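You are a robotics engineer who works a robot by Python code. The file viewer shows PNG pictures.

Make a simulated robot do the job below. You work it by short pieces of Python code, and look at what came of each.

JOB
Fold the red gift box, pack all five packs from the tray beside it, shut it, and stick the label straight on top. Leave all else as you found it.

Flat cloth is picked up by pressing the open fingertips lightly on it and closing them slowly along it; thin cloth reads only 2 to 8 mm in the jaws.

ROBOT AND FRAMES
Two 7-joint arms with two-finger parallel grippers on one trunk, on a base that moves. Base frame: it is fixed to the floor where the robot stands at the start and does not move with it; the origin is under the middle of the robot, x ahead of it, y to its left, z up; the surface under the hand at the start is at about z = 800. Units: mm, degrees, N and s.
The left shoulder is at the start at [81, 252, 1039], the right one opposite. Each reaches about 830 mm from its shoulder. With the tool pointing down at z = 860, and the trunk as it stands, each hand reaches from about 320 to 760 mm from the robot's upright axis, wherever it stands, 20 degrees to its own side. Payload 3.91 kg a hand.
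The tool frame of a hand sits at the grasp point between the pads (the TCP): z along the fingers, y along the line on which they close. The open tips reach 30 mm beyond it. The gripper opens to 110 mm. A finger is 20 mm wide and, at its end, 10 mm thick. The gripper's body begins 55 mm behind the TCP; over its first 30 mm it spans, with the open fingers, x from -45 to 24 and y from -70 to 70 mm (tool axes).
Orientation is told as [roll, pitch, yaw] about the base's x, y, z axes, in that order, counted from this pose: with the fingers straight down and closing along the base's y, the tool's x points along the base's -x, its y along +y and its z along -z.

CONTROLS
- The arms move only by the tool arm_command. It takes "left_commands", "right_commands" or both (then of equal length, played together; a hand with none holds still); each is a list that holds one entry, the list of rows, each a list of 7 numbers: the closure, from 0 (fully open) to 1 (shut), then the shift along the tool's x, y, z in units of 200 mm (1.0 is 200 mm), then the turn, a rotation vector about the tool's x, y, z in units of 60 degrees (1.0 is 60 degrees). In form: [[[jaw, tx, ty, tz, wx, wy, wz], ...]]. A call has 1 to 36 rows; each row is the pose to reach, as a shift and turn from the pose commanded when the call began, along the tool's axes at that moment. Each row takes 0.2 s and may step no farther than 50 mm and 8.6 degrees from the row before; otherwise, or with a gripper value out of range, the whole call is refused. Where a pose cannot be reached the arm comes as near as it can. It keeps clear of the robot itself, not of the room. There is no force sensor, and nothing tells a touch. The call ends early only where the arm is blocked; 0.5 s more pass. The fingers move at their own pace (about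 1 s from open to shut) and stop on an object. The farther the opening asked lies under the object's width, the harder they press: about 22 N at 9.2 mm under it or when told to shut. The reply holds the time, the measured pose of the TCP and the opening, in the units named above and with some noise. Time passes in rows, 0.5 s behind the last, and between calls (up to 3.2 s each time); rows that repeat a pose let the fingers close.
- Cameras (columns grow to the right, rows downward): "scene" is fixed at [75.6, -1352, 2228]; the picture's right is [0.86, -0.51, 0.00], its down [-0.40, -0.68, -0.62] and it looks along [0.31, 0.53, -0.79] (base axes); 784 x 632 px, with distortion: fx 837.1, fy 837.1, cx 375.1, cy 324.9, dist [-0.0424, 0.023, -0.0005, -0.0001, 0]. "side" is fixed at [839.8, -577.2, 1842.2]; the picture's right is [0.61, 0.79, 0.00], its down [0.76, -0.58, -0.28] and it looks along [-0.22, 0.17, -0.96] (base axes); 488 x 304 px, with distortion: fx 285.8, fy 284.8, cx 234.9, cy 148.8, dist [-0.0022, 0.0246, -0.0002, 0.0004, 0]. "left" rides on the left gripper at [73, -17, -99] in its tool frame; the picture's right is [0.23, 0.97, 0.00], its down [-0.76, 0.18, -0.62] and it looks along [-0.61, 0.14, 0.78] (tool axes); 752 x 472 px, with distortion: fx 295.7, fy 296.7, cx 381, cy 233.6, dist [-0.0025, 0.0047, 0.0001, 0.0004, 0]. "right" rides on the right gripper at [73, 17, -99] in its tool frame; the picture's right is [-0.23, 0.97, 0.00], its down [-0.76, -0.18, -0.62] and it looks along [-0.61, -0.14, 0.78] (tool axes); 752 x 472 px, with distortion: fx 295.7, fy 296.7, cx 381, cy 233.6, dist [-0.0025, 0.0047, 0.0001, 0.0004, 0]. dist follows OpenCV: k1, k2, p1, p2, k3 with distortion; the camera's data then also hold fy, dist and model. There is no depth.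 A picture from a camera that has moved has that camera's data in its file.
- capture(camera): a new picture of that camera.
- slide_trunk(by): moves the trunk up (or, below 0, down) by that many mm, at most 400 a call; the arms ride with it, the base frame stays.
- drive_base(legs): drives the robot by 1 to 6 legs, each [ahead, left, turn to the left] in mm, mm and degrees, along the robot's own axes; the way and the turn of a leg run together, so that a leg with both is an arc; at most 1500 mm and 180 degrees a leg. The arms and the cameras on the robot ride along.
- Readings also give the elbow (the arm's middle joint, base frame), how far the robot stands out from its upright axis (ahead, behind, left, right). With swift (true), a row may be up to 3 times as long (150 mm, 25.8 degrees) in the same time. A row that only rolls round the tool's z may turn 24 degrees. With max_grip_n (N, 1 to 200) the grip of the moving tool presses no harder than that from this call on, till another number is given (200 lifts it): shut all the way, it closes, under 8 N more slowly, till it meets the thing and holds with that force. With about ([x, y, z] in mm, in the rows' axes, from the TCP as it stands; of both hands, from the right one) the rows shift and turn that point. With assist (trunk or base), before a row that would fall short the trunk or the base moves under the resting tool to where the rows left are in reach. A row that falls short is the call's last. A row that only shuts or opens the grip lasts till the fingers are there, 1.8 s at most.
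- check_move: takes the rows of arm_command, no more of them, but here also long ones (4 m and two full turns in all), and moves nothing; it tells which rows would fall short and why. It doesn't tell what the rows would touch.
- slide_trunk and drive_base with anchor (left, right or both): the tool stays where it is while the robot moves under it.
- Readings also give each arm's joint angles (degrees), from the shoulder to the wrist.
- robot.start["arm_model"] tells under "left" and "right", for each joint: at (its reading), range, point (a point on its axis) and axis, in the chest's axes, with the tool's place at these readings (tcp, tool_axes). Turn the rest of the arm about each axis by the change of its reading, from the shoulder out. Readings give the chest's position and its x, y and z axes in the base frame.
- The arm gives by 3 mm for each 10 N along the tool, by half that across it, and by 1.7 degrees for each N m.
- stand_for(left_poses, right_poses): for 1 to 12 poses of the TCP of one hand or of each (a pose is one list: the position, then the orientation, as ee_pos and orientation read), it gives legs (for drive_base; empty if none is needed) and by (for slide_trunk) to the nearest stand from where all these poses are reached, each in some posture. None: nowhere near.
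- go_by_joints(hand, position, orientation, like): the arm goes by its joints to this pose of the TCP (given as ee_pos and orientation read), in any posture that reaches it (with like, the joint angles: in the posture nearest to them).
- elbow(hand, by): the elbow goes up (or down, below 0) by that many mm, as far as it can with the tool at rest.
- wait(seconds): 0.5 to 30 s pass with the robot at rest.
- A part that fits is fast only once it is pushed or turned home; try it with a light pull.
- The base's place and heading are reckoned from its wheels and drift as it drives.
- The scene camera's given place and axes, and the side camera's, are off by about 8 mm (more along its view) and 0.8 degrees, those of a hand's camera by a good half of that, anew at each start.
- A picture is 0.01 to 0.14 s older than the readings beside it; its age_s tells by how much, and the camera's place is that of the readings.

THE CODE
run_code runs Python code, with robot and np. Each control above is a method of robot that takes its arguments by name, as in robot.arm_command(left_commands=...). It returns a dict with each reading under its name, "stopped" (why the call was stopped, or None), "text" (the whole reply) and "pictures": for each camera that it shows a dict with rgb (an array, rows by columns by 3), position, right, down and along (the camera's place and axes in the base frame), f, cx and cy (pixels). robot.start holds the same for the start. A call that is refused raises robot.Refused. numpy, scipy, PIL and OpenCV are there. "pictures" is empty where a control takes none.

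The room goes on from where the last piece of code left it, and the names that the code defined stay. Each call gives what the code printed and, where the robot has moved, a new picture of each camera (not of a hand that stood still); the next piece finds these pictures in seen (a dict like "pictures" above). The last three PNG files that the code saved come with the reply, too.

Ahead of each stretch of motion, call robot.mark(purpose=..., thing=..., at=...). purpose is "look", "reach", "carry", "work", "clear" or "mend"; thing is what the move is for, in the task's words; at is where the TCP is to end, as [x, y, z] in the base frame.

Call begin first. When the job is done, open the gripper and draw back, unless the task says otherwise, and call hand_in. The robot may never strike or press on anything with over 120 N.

Request:
begin()

```text
The code runs in /workdir/runs/start0.
time: 0.0
left_ee_pos: [432.0, -23.7, 1041.9]
left_orientation: [0.0, -0.1, -0.1]
left_width: 109.9
left_joint angles: [131.3, 4.8, -64.8, 92.6, 99.7, -115.2, 91.7]
left_elbow: [408.5, 253.0, 1095.9]
right_ee_pos: [399.5, -459.5, 1025.5]
right_orientation: [0.1, 0.1, -0.1]
right_width: 110.0
right_joint angles: [18.6, 103.2, 37.3, 109.2, 109.9, -105.6, 28.0]
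right_elbow: [129.5, -571.0, 1124.7]
trunk travel left (down, up): [-300.0, 214.0]
robot x, y, heading: [-4.4, -0.2, -0.1]
stands out: [492.0, 316.0, 322.0, 644.0]
chest position: [63.9, 0.2, 1049.6]
chest axes: [[0.8328, 0.0, -0.5536], [0.0, 1.0, 0.0], [0.5536, 0.0, 0.8328]]
at 0 s; pictures: scene, right, left, side
```

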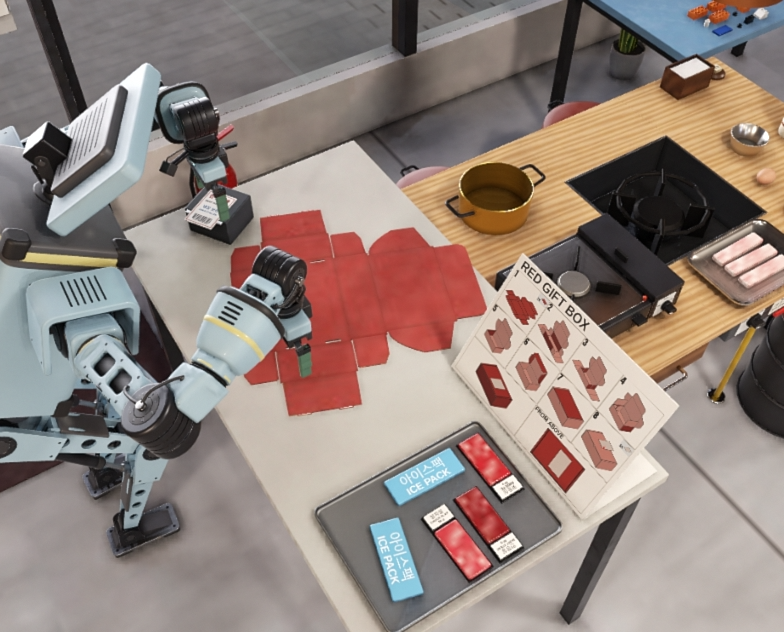

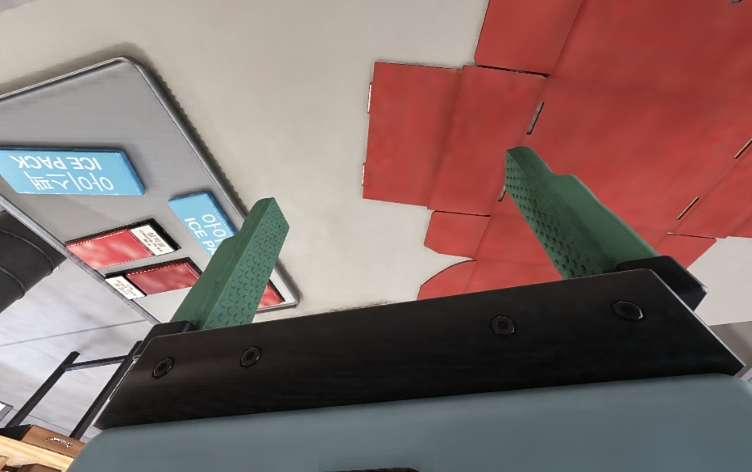

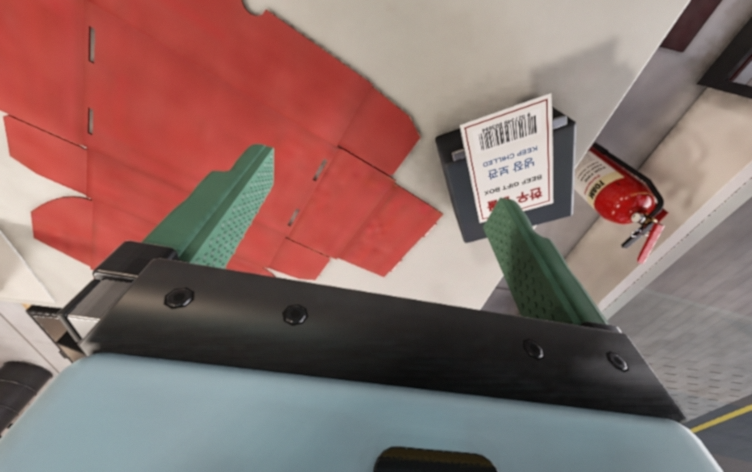

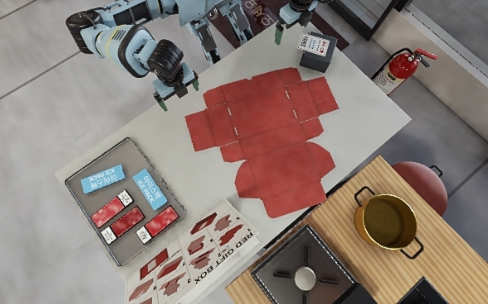

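```python
import cv2, numpy as np
from PIL import Image
S=robot.start
print(S.keys())
for k,v in S['pictures'].items():
    print(k,{a:(b if a!='rgb' else b.shape) for a,b in v.items()})
print(S['arm_model'])
def crop(img,x0,y0,x1,y1,s,name):
    c=img[y0:y1,x0:x1]
    c=cv2.resize(c,None,fx=s,fy=s,interpolation=cv2.INTER_CUBIC)
    Image.fromarray(c).save(name)
P0=S['pictures']
crop(P0['scene']['rgb'],440,240,690,530,4,'a.png')
crop(P0['scene']['rgb'],170,170,510,430,4,'b.png')
crop(P0['side']['rgb'],50,20,370,304,4,'c.png')
```

```text
dict_keys(['stopped', 'text', 'time', 'left_ee_pos', 'left_orientation', 'left_width', 'left_joint angles', 'left_elbow', 'right_ee_pos', 'right_orientation', 'right_width', 'right_joint angles', 'right_elbow', 'trunk travel left (down, up)', 'robot x, y, heading', 'stands out', 'chest position', 'chest axes', 'pictures', 'arm_model'])
scene {'position': array([   75.6, -1352. ,  2228. ]), 'right': array([ 0.8622, -0.5065,  0.    ]), 'down': array([-0.3988, -0.679 , -0.6164]), 'along': array([ 0.3122,  0.5315, -0.7874]), 'f': 837.1, 'cx': 375.1, 'cy': 324.9, 'fy': 837.1, 'dist': array([-0.0424,  0.023 , -0.0005, -0.0001,  0.    ]), 'model': 'radial', 'age_s': 0.057, 'rgb': (632, 784, 3)}
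right {'position': array([ 327. , -442.6, 1123.6]), 'right': array([2.283e-01, 9.736e-01, 9.000e-04]), 'down': array([ 0.7605, -0.1789,  0.6242]), 'along': array([ 0.6079, -0.1417, -0.7813]), 'f': 295.7, 'cx': 381.0, 'cy': 233.6, 'fy': 296.7, 'dist': array([-0.0025,  0.0047,  0.0001,  0.0004,  0.    ]), 'model': 'radial', 'age_s': 0.047, 'rgb': (472, 752, 3)}
left {'position': array([ 356.8,  -40.8, 1139.8]), 'right': array([-0.2275,  0.9738,  0.0016]), 'down': array([0.762, 0.177, 0.623]), 'along': array([ 0.6064,  0.1429, -0.7822]), 'f': 295.7, 'cx': 381.0, 'cy': 233.6, 'fy': 296.7, 'dist': array([-0.0025,  0.0047,  0.0001,  0.0004,  0.    ]), 'model': 'radial', 'age_s': 0.023, 'rgb': (472, 752, 3)}
side {'position': array([ 839.8, -577.2, 1842.2]), 'right': array([0.6076, 0.7943, 0.    ]), 'down': array([ 0.763 , -0.5837, -0.2777]), 'along': array([-0.2206,  0.1687, -0.9607]), 'f': 285.8, 'cx': 234.9, 'cy': 148.8, 'fy': 284.8, 'dist': array([-0.0022,  0.0246, -0.0002,  0.0004,  0.    ]), 'model': 'radial', 'age_s': 0.082, 'rgb': (304, 488, 3)}
{'left': {'at': [131.34, 4.81, -64.84, 92.58, 99.74, -115.17, 91.66], 'range': [[-66.0, 170.0], [-23.0, 147.0], [-147.0, 147.0], [2.0, 144.0], [-164.0, 164.0], [-115.0, 115.0], [-172.0, 172.0]], 'point': [[20.0, 182.0, 0.0], [20.0, 252.0, 0.0], [94.7, 260.4, 65.7], [262.3, 252.8, 230.1], [259.1, 165.2, 283.7], [205.4, -23.8, 354.6], [235.8, -23.8, 308.8]], 'axis': [[0.0, -1.0, 0.0], [-0.6605, 0.0, 0.7508], [-0.7482, -0.0838, -0.6582], [0.6246, -0.4237, -0.656], [0.2573, 0.9048, -0.3394], [-0.8324, 0.0291, -0.5534], [-0.5537, -0.0002, 0.8327]], 'slides': [False, False, False, False, False, False, False], 'tcp': [310.6, -23.8, 196.4], 'tool_axes': [[-0.8327, 0.0001, -0.5537], [-0.0001, 1.0, 0.0002], [0.5537, 0.0002, -0.8327]]}, 'right':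 {'at': [18.57, 103.23, 37.27, 109.19, 109.9, -105.64, 27.98], 'range': [[-66.0, 170.0], [-23.0, 147.0], [-147.0, 147.0], [2.0, 144.0], [-164.0, 164.0], [-115.0, 115.0], [-172.0, 172.0]], 'point': [[20.0, -182.0, 0.0], [20.0, -252.0, 0.0], [12.7, -349.2, 21.7], [12.7, -571.8, 96.6], [71.2, -553.7, 179.1], [188.0, -459.5, 324.5], [218.5, -459.5, 278.7]], 'axis': [[0.0, -1.0, 0.0], [-0.948, 0.0, -0.3184], [-0.0729, -0.9734, 0.217], [-0.8207, 0.1822, 0.5416], [0.5592, 0.4509, 0.6957], [0.3897, -0.8836, 0.2595], [0.5538, -0.0002, -0.8326]], 'slides': [False, False, False, False, False, False, False], 'tcp': [293.3, -459.5, 166.3], 'tool_axes': [[-0.8326, 0.001, -0.5538], [0.001, 1.0, 0.0004], [0.5538, -0.0002, -0.8326]]}}
at 0 s; pictures: a.png, b.png, c.png
```

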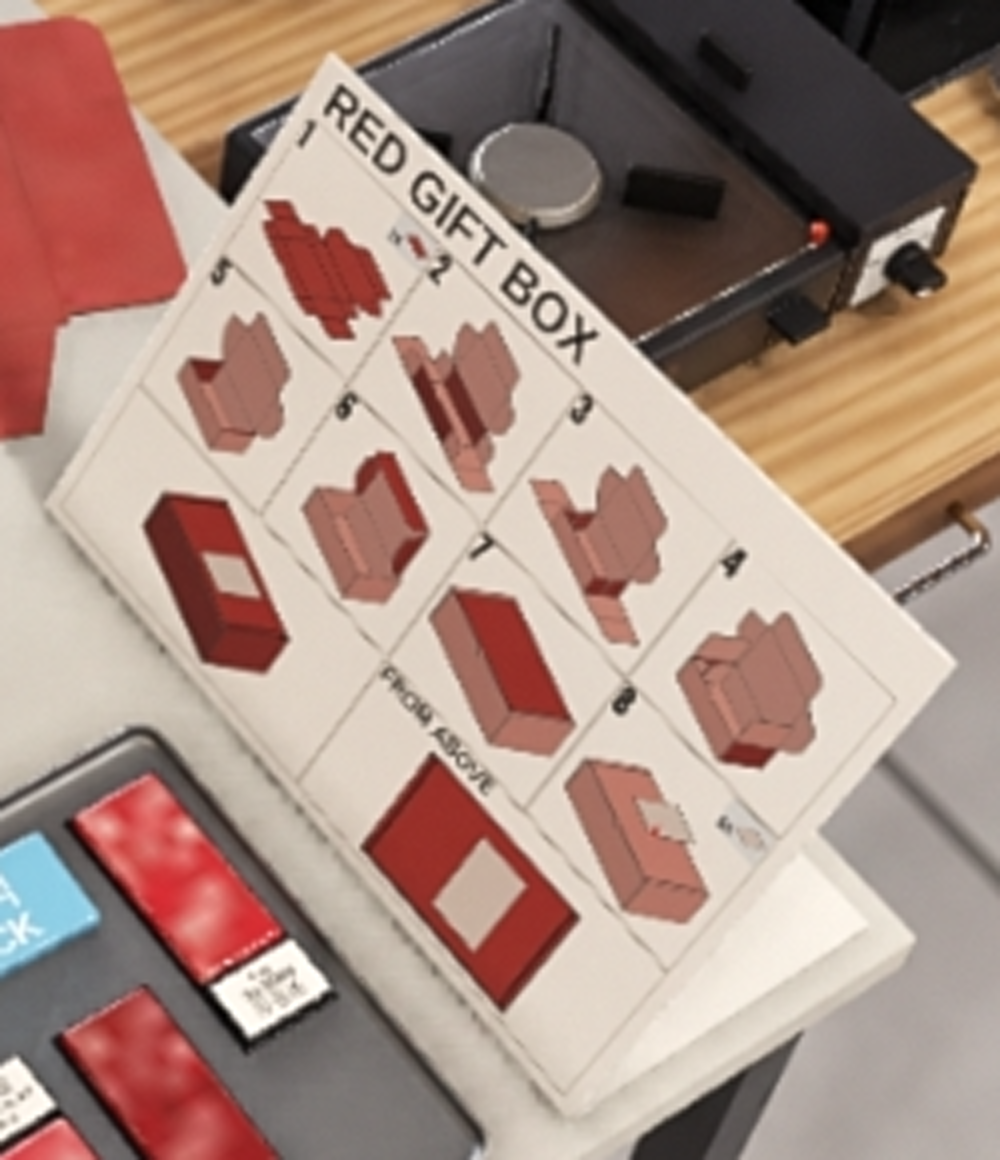

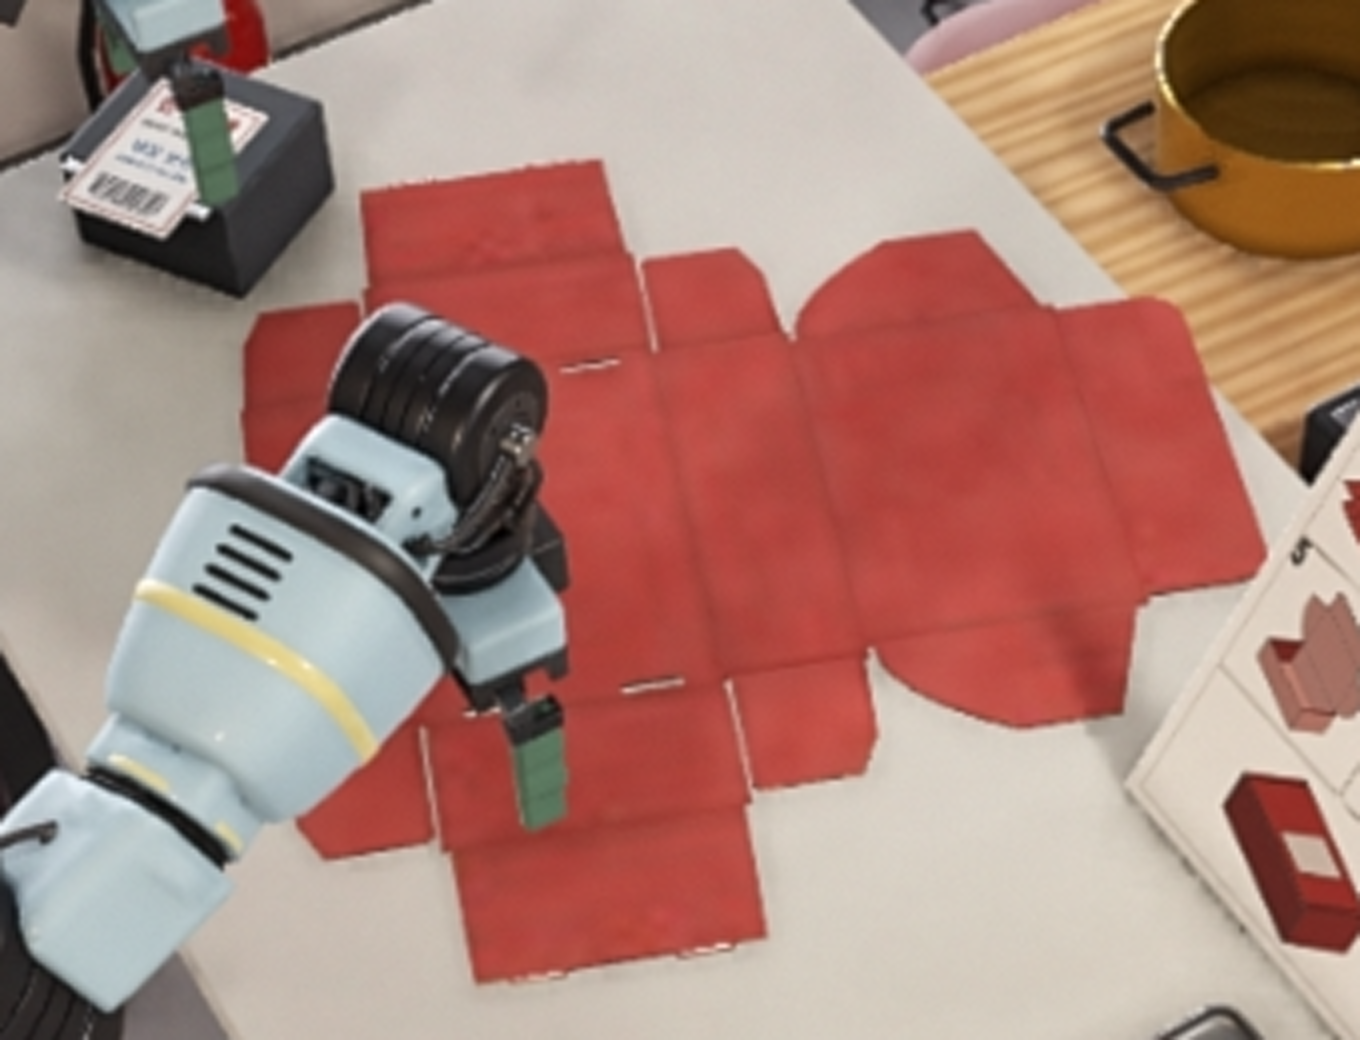

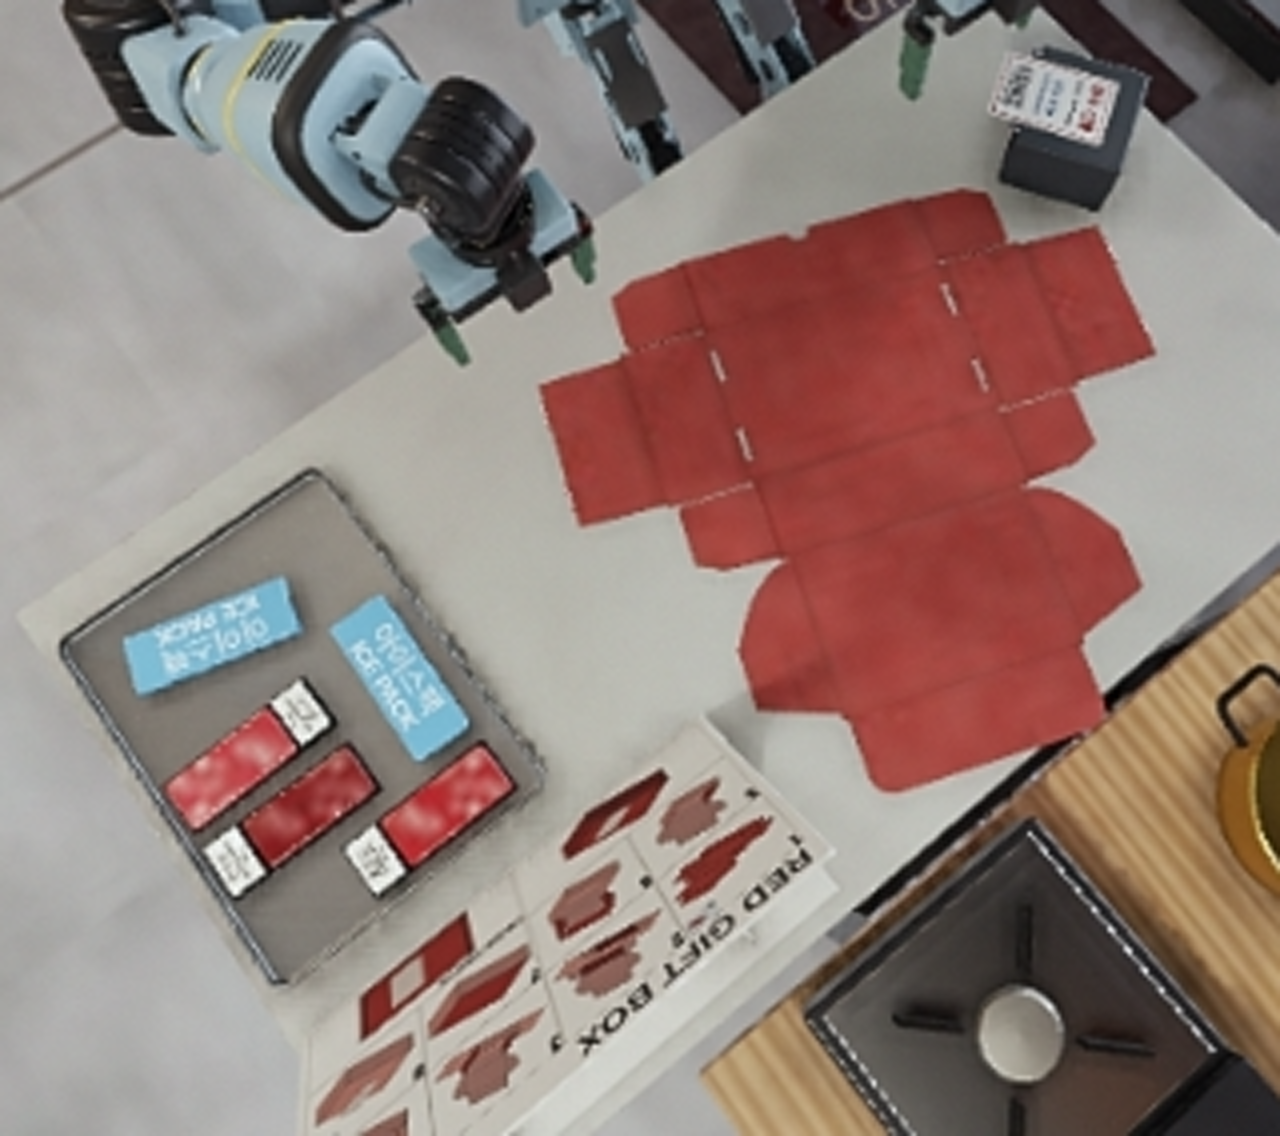

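```python
def Kd(c):
    return np.array([[c['f'],0,c['cx']],[0,c['fy'],c['cy']],[0,0,1]]),np.array(c['dist'],float)
def Rc(c):
    R=np.array([c['right'],c['down'],c['along']],float)
    u,_,vt=np.linalg.svd(R); return u@vt
def proj(c,P):
    P=np.asarray(P,float); sh=P.shape[:-1]
    X=(P.reshape(-1,3)-c['position'])@Rc(c).T
    z=np.maximum(X[:,2],1e-3)
    x=X[:,0]/z;y=X[:,1]/z
    k1,k2,p1,p2,k3=c['dist']
    r2=x*x+y*y
    f=1+k1*r2+k2*r2*r2+k3*r2**3
    xd=x*f+2*p1*x*y+p2*(r2+2*x*x); yd=y*f+p1*(r2+2*y*y)+2*p2*x*y
    return np.stack([c['f']*xd+c['cx'],c['fy']*yd+c['cy']],-1).reshape(sh+(2,))
def ray(c,uv):
    K,d=Kd(c)
    p=cv2.undistortPoints(np.array(uv,float).reshape(-1,1,2),K,d).reshape(-1,2)
    v=np.c_[p,np.ones(len(p))]@Rc(c)
    return v/np.linalg.norm(v,axis=1,keepdims=True)
def onz(c,uv,z):
    v=ray(c,uv); t=(z-c['position'][2])/v[:,2]
    return c['position']+v*t[:,None]
def tri(obs):
    A=np.zeros((3,3));b=np.zeros(3)
    for c,uv in obs:
        v=ray(c,[uv])[0]; M=np.eye(3)-np.outer(v,v); A+=M;b+=M@c['position']
    p=np.linalg.solve(A,b)
    return p,[float(np.linalg.norm(np.cross(p-c['position'],ray(c,[uv])[0]))) for c,uv in obs]
def avg(cam,n=6):
    ims=[]
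    for i in range(n):
        r=robot.capture(camera=cam); c=r['pictures'][cam]; ims.append(c['rgb'].astype(float))
    c=dict(c); c['rgb']=np.mean(ims,0).round().astype(np.uint8); return c
def rect(c,x0,x1,y0,y1,z,s=2):
    # picture: up = +x, left = +y
    xs=np.arange(x1,x0,-1/s); ys=np.arange(y1,y0,-1/s)
    X,Y=np.meshgrid(xs,ys,indexing='ij')
    uv=proj(c,np.stack([X,Y,np.full_like(X,z)],-1)).astype(np.float32)
    return cv2.remap(c['rgb'],uv[...,0],uv[...,1],cv2.INTER_CUBIC)
def grid(im,x0,x1,y0,y1,s,step=50):
    im=im.copy()
    for x in range(int(np.ceil(x0/step))*step,int(x1),step):
        r=int((x1-x)*s); ov=im.copy(); cv2.line(ov,(0,r),(im.shape[1],r),(0,255,255),1); im=cv2.addWeighted(ov,.3,im,.7,0); cv2.putText(im,str(x),(2,r-2),0,.45,(0,0,255),1)
    for y in range(int(np.ceil(y0/step))*step,int(y1),step):
        q=int((y1-y)*s); ov=im.copy(); cv2.line(ov,(q,0),(q,im.shape[0]),(0,255,255),1); im=cv2.addWeighted(ov,.3,im,.7,0); cv2.putText(im,str(y),(q+2,12),0,.45,(0,0,255),1)
    return im
def save(im,n): Image.fromarray(im).save(n)
A0={k:avg(k,6) for k in ['scene','side','left','right']}
print(robot.capture(camera='scene')['text'])
src=np.float32([[440+333/4,240+55/4],[440+957/4,240+663/4],[440+573/4,240+1117/4],[440+47/4,240+510/4]])-0.375
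M=cv2.getPerspectiveTransform(src,np.float32([[0,0],[1500,0],[1500,1060],[0,1060]]))
save(cv2.warpPerspective(A0['scene']['rgb'],M,(1500,1060),flags=cv2.INTER_LANCZOS4),'a.png')
save(grid(rect(A0['scene'],200,1000,-1100,200,800,1.2),200,1000,-1100,200,1.2),'b.png')
save(grid(rect(A0['side'],200,1000,-1100,200,800,1.2),200,1000,-1100,200,1.2),'c.png')
```

```text
taken
at 0 s; pictures: a.png, b.png, c.png
```

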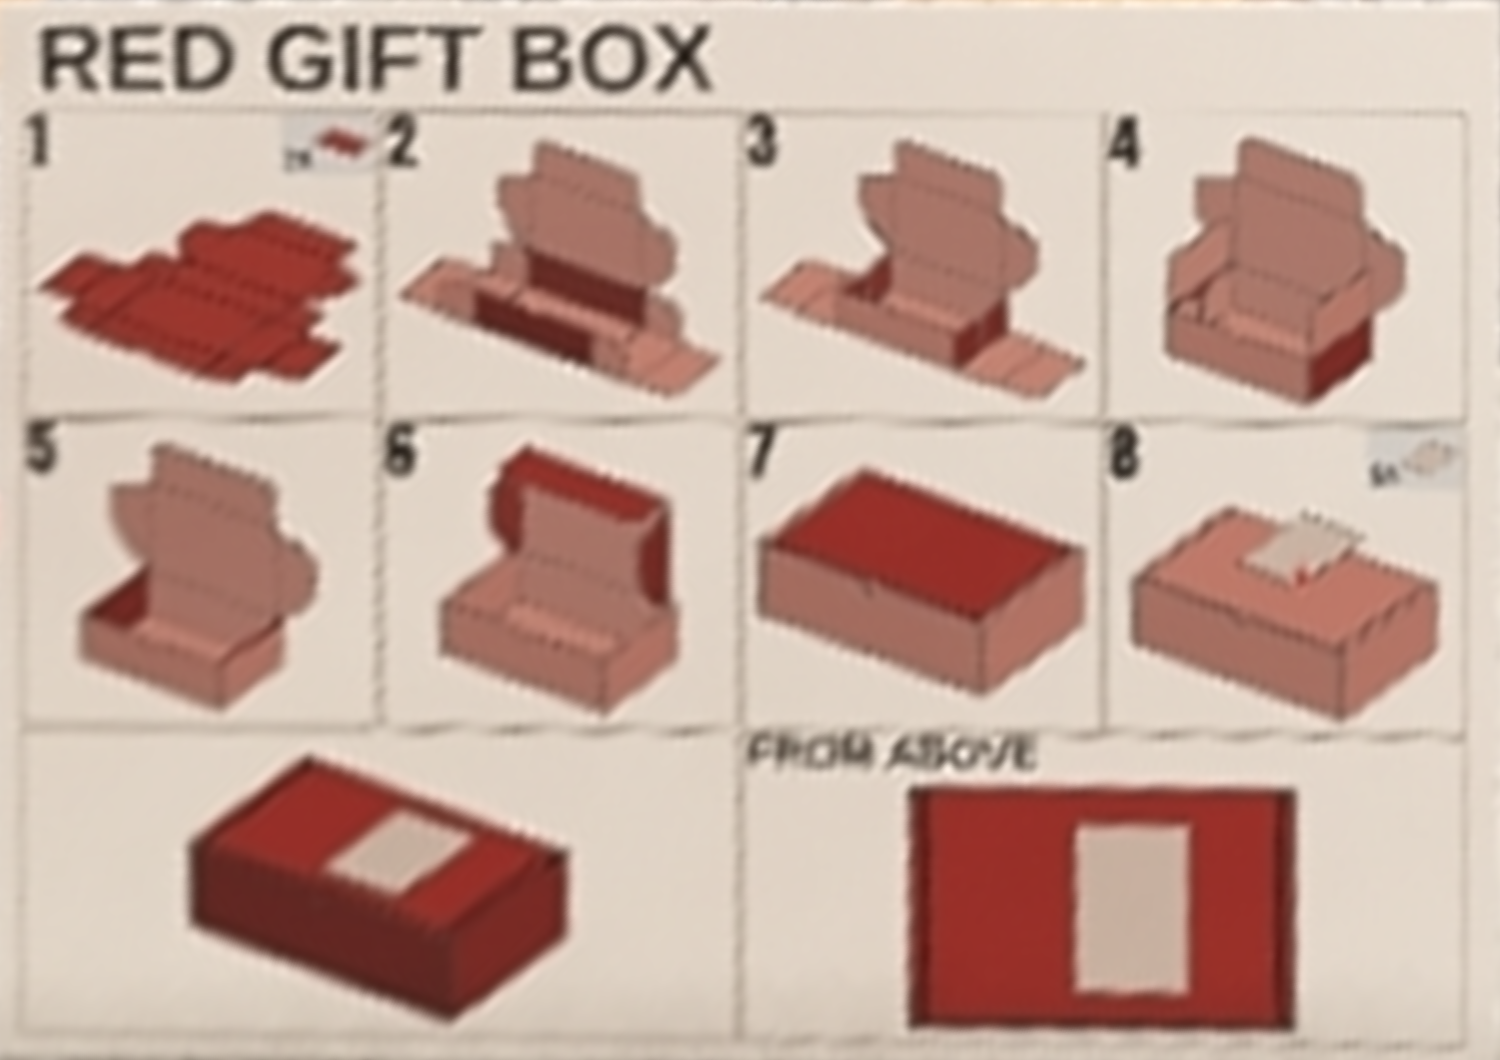

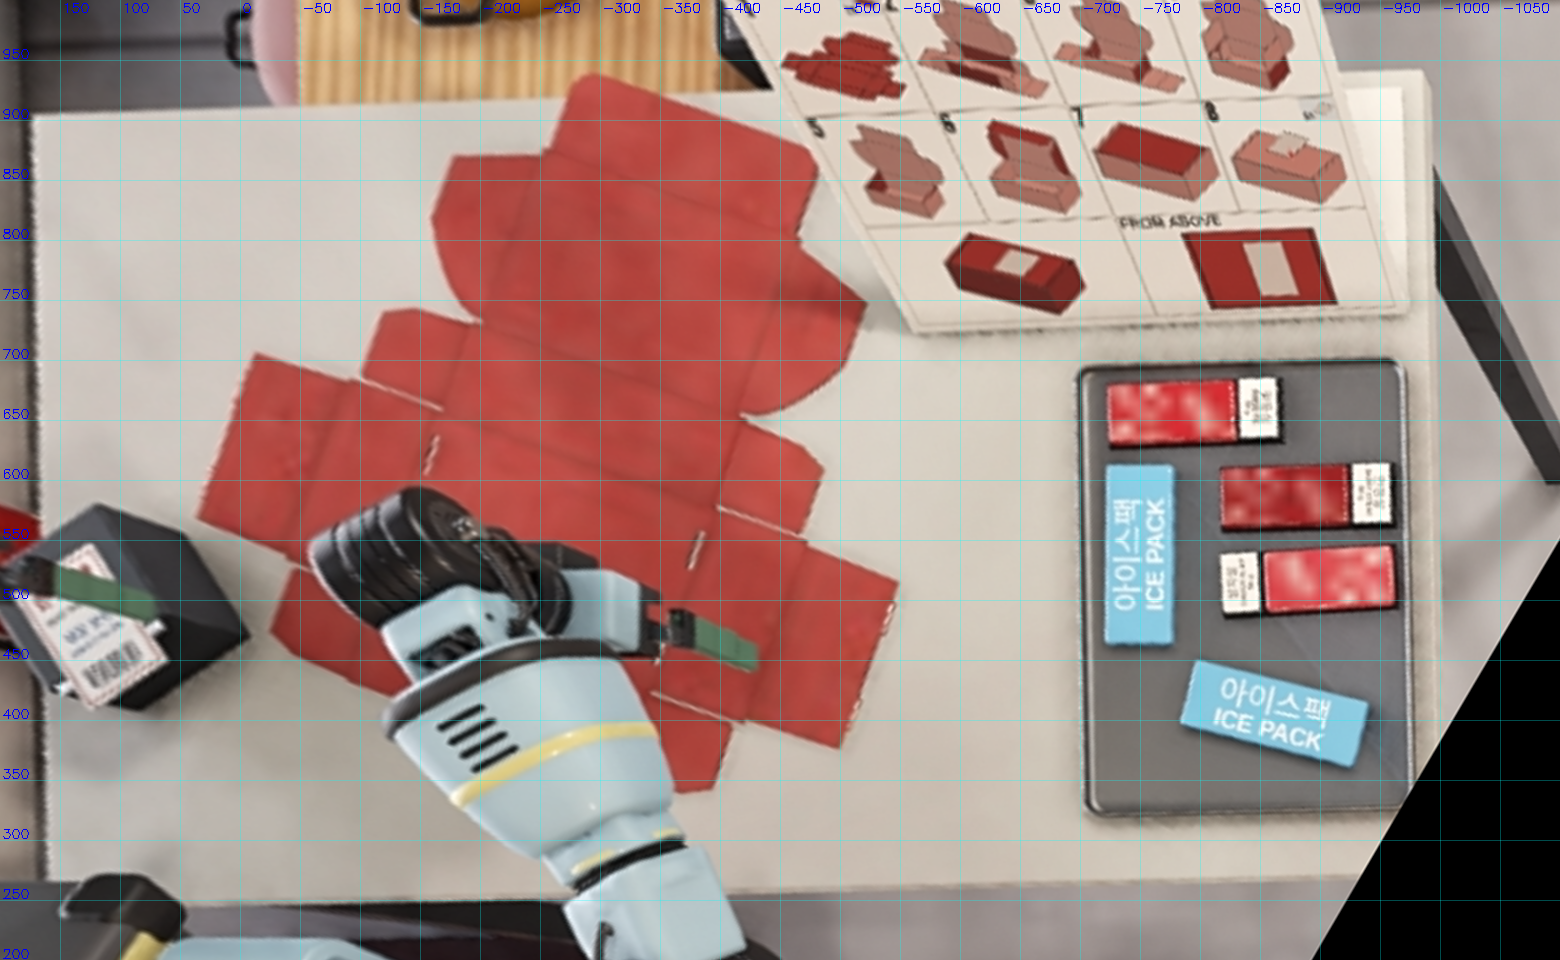

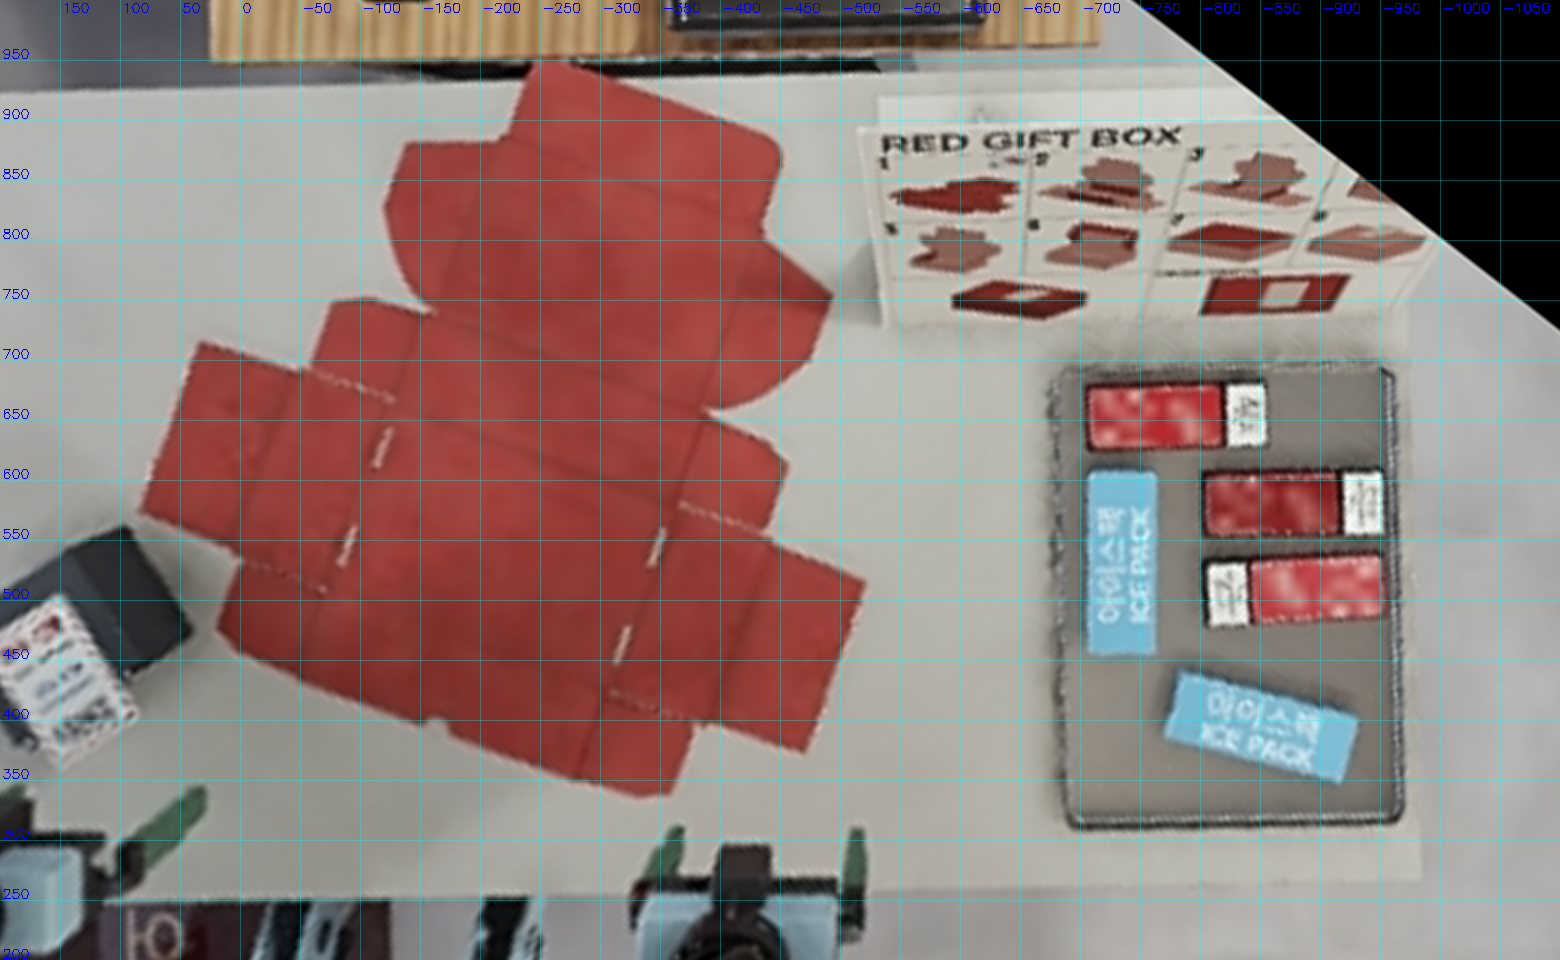

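```python
save(grid(rect(A0['left'],300,900,-500,200,800,2),300,900,-500,200,2),'a.png')
save(grid(rect(A0['right'],300,900,-1000,0,800,1.5),300,900,-1000,0,1.5),'b.png')
```

```text
at 0 s; pictures: a.png, b.png
```

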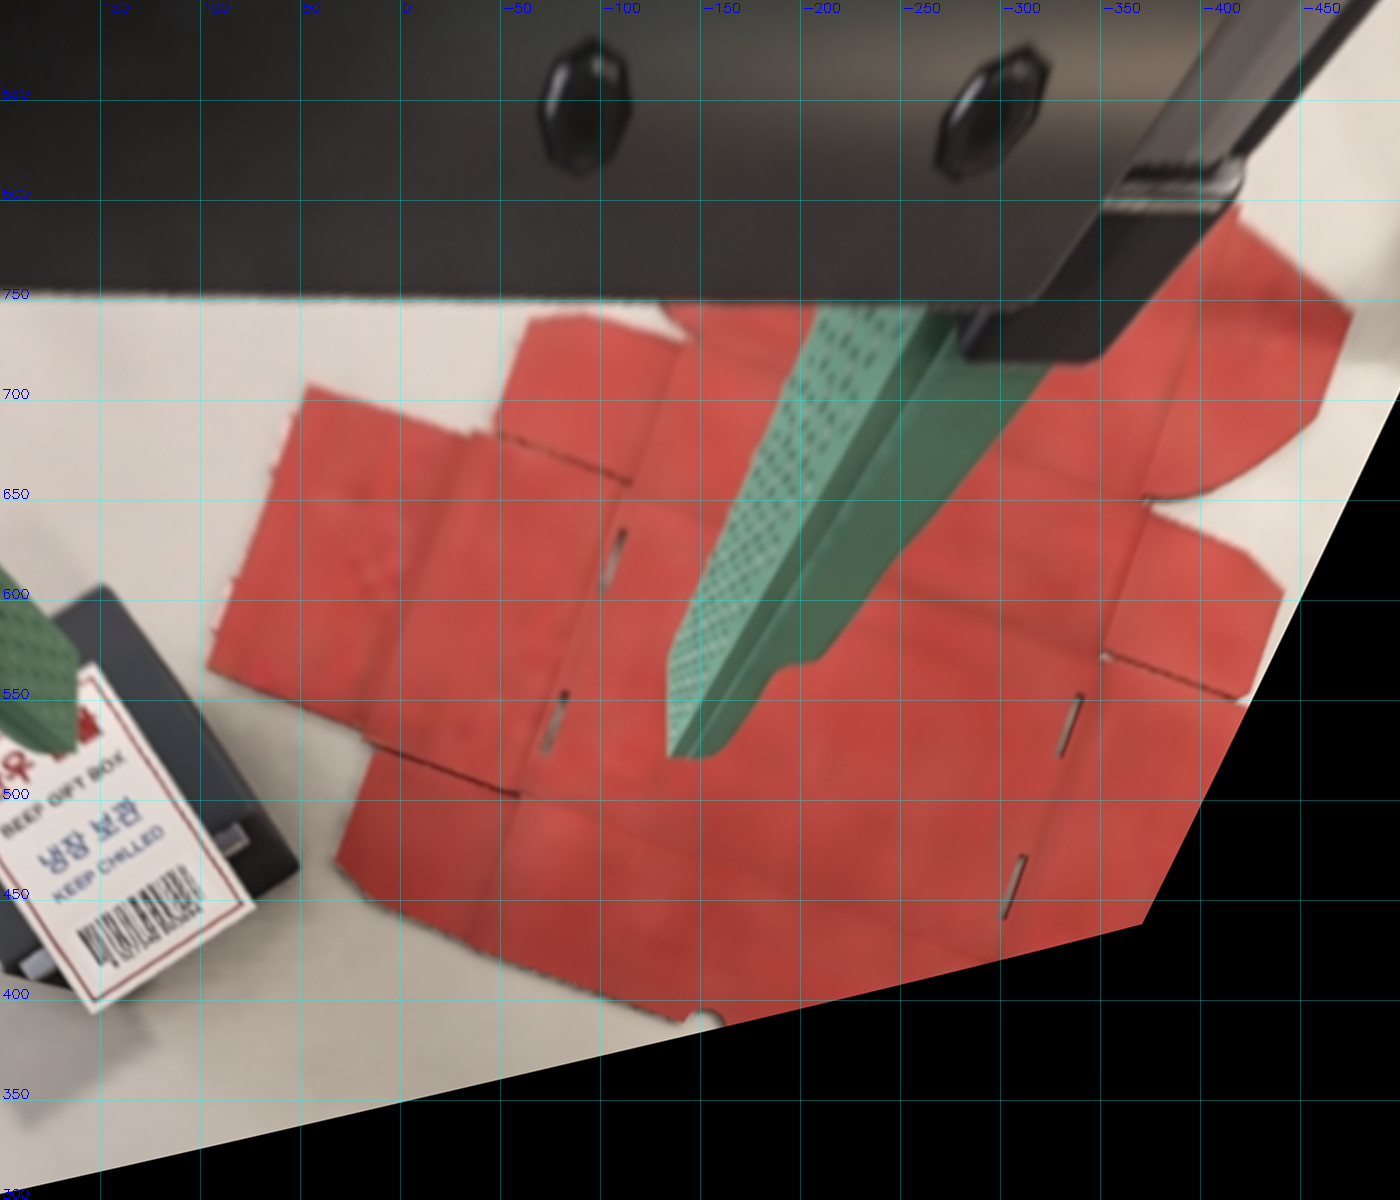

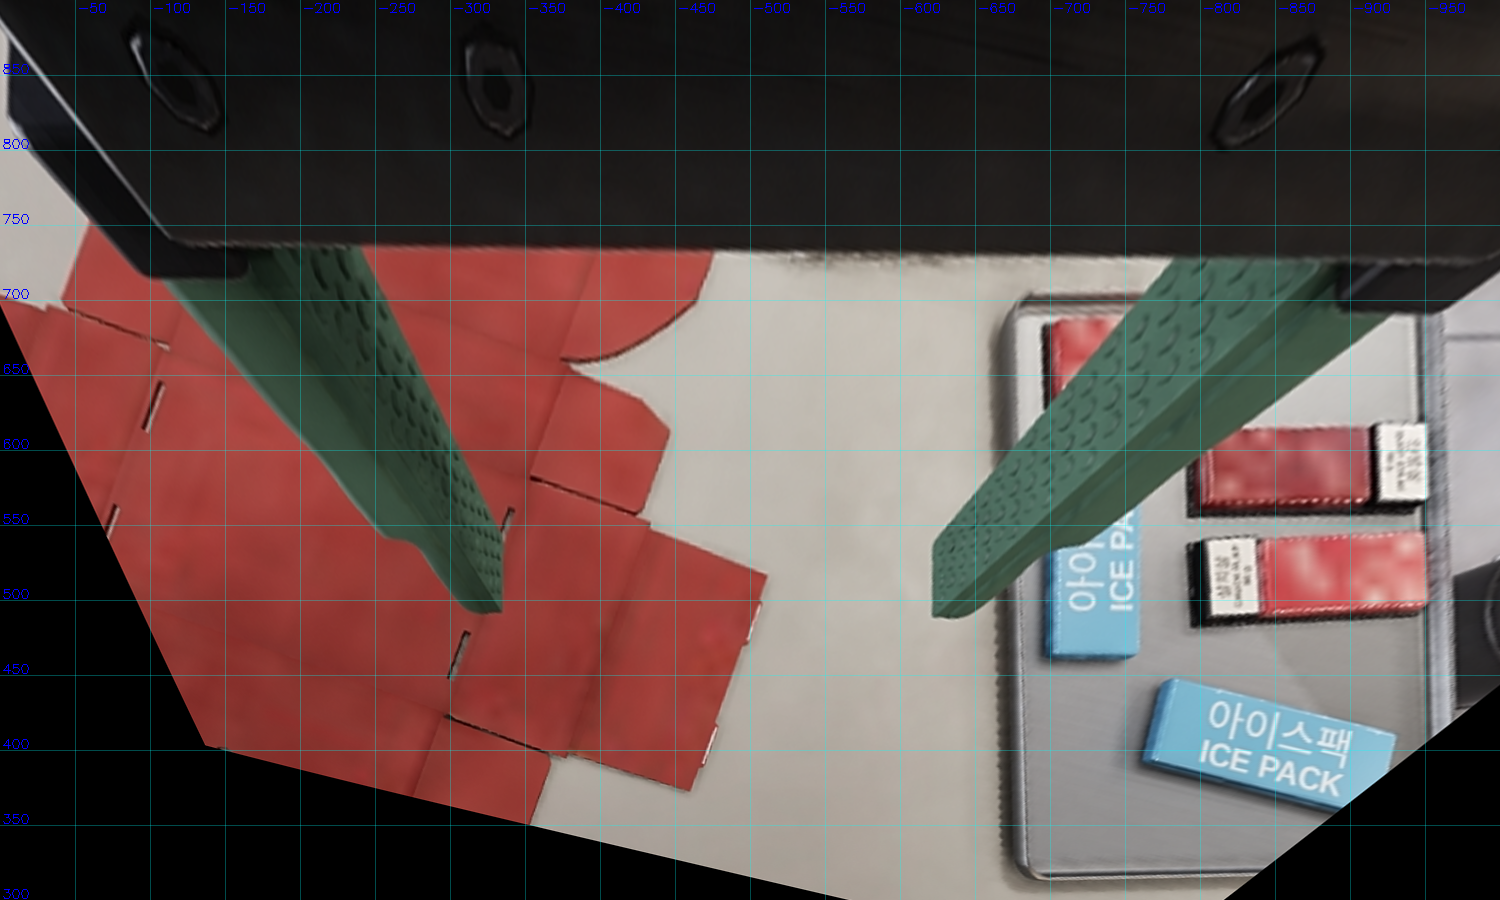

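```python
def cropg(img,x0,y0,x1,y1,s,name=None,step=20):
    c=img[y0:y1,x0:x1]
    c=cv2.resize(c,None,fx=s,fy=s,interpolation=cv2.INTER_CUBIC).copy()
    if step:
        for x in range((x0//step+1)*step,x1,step):
            q=int((x-x0+.5)*s); cv2.line(c,(q,0),(q,8),(255,255,0),1); cv2.putText(c,str(x),(q-12,20),0,.4,(255,255,0),1)
        for y in range((y0//step+1)*step,y1,step):
            q=int((y-y0+.5)*s); cv2.line(c,(0,q),(8,q),(255,255,0),1); cv2.putText(c,str(y),(10,q+4),0,.4,(255,255,0),1)
    if name: save(c,name)
    return c
cropg(A0['left']['rgb'],0,0,600,300,3,'a.png')
cropg(A0['right']['rgb'],200,0,752,320,3,'b.png')
cropg(A0['side']['rgb'],130,0,370,230,6,'c.png')
```

```text
at 0 s; pictures: a.png, b.png, c.png
```

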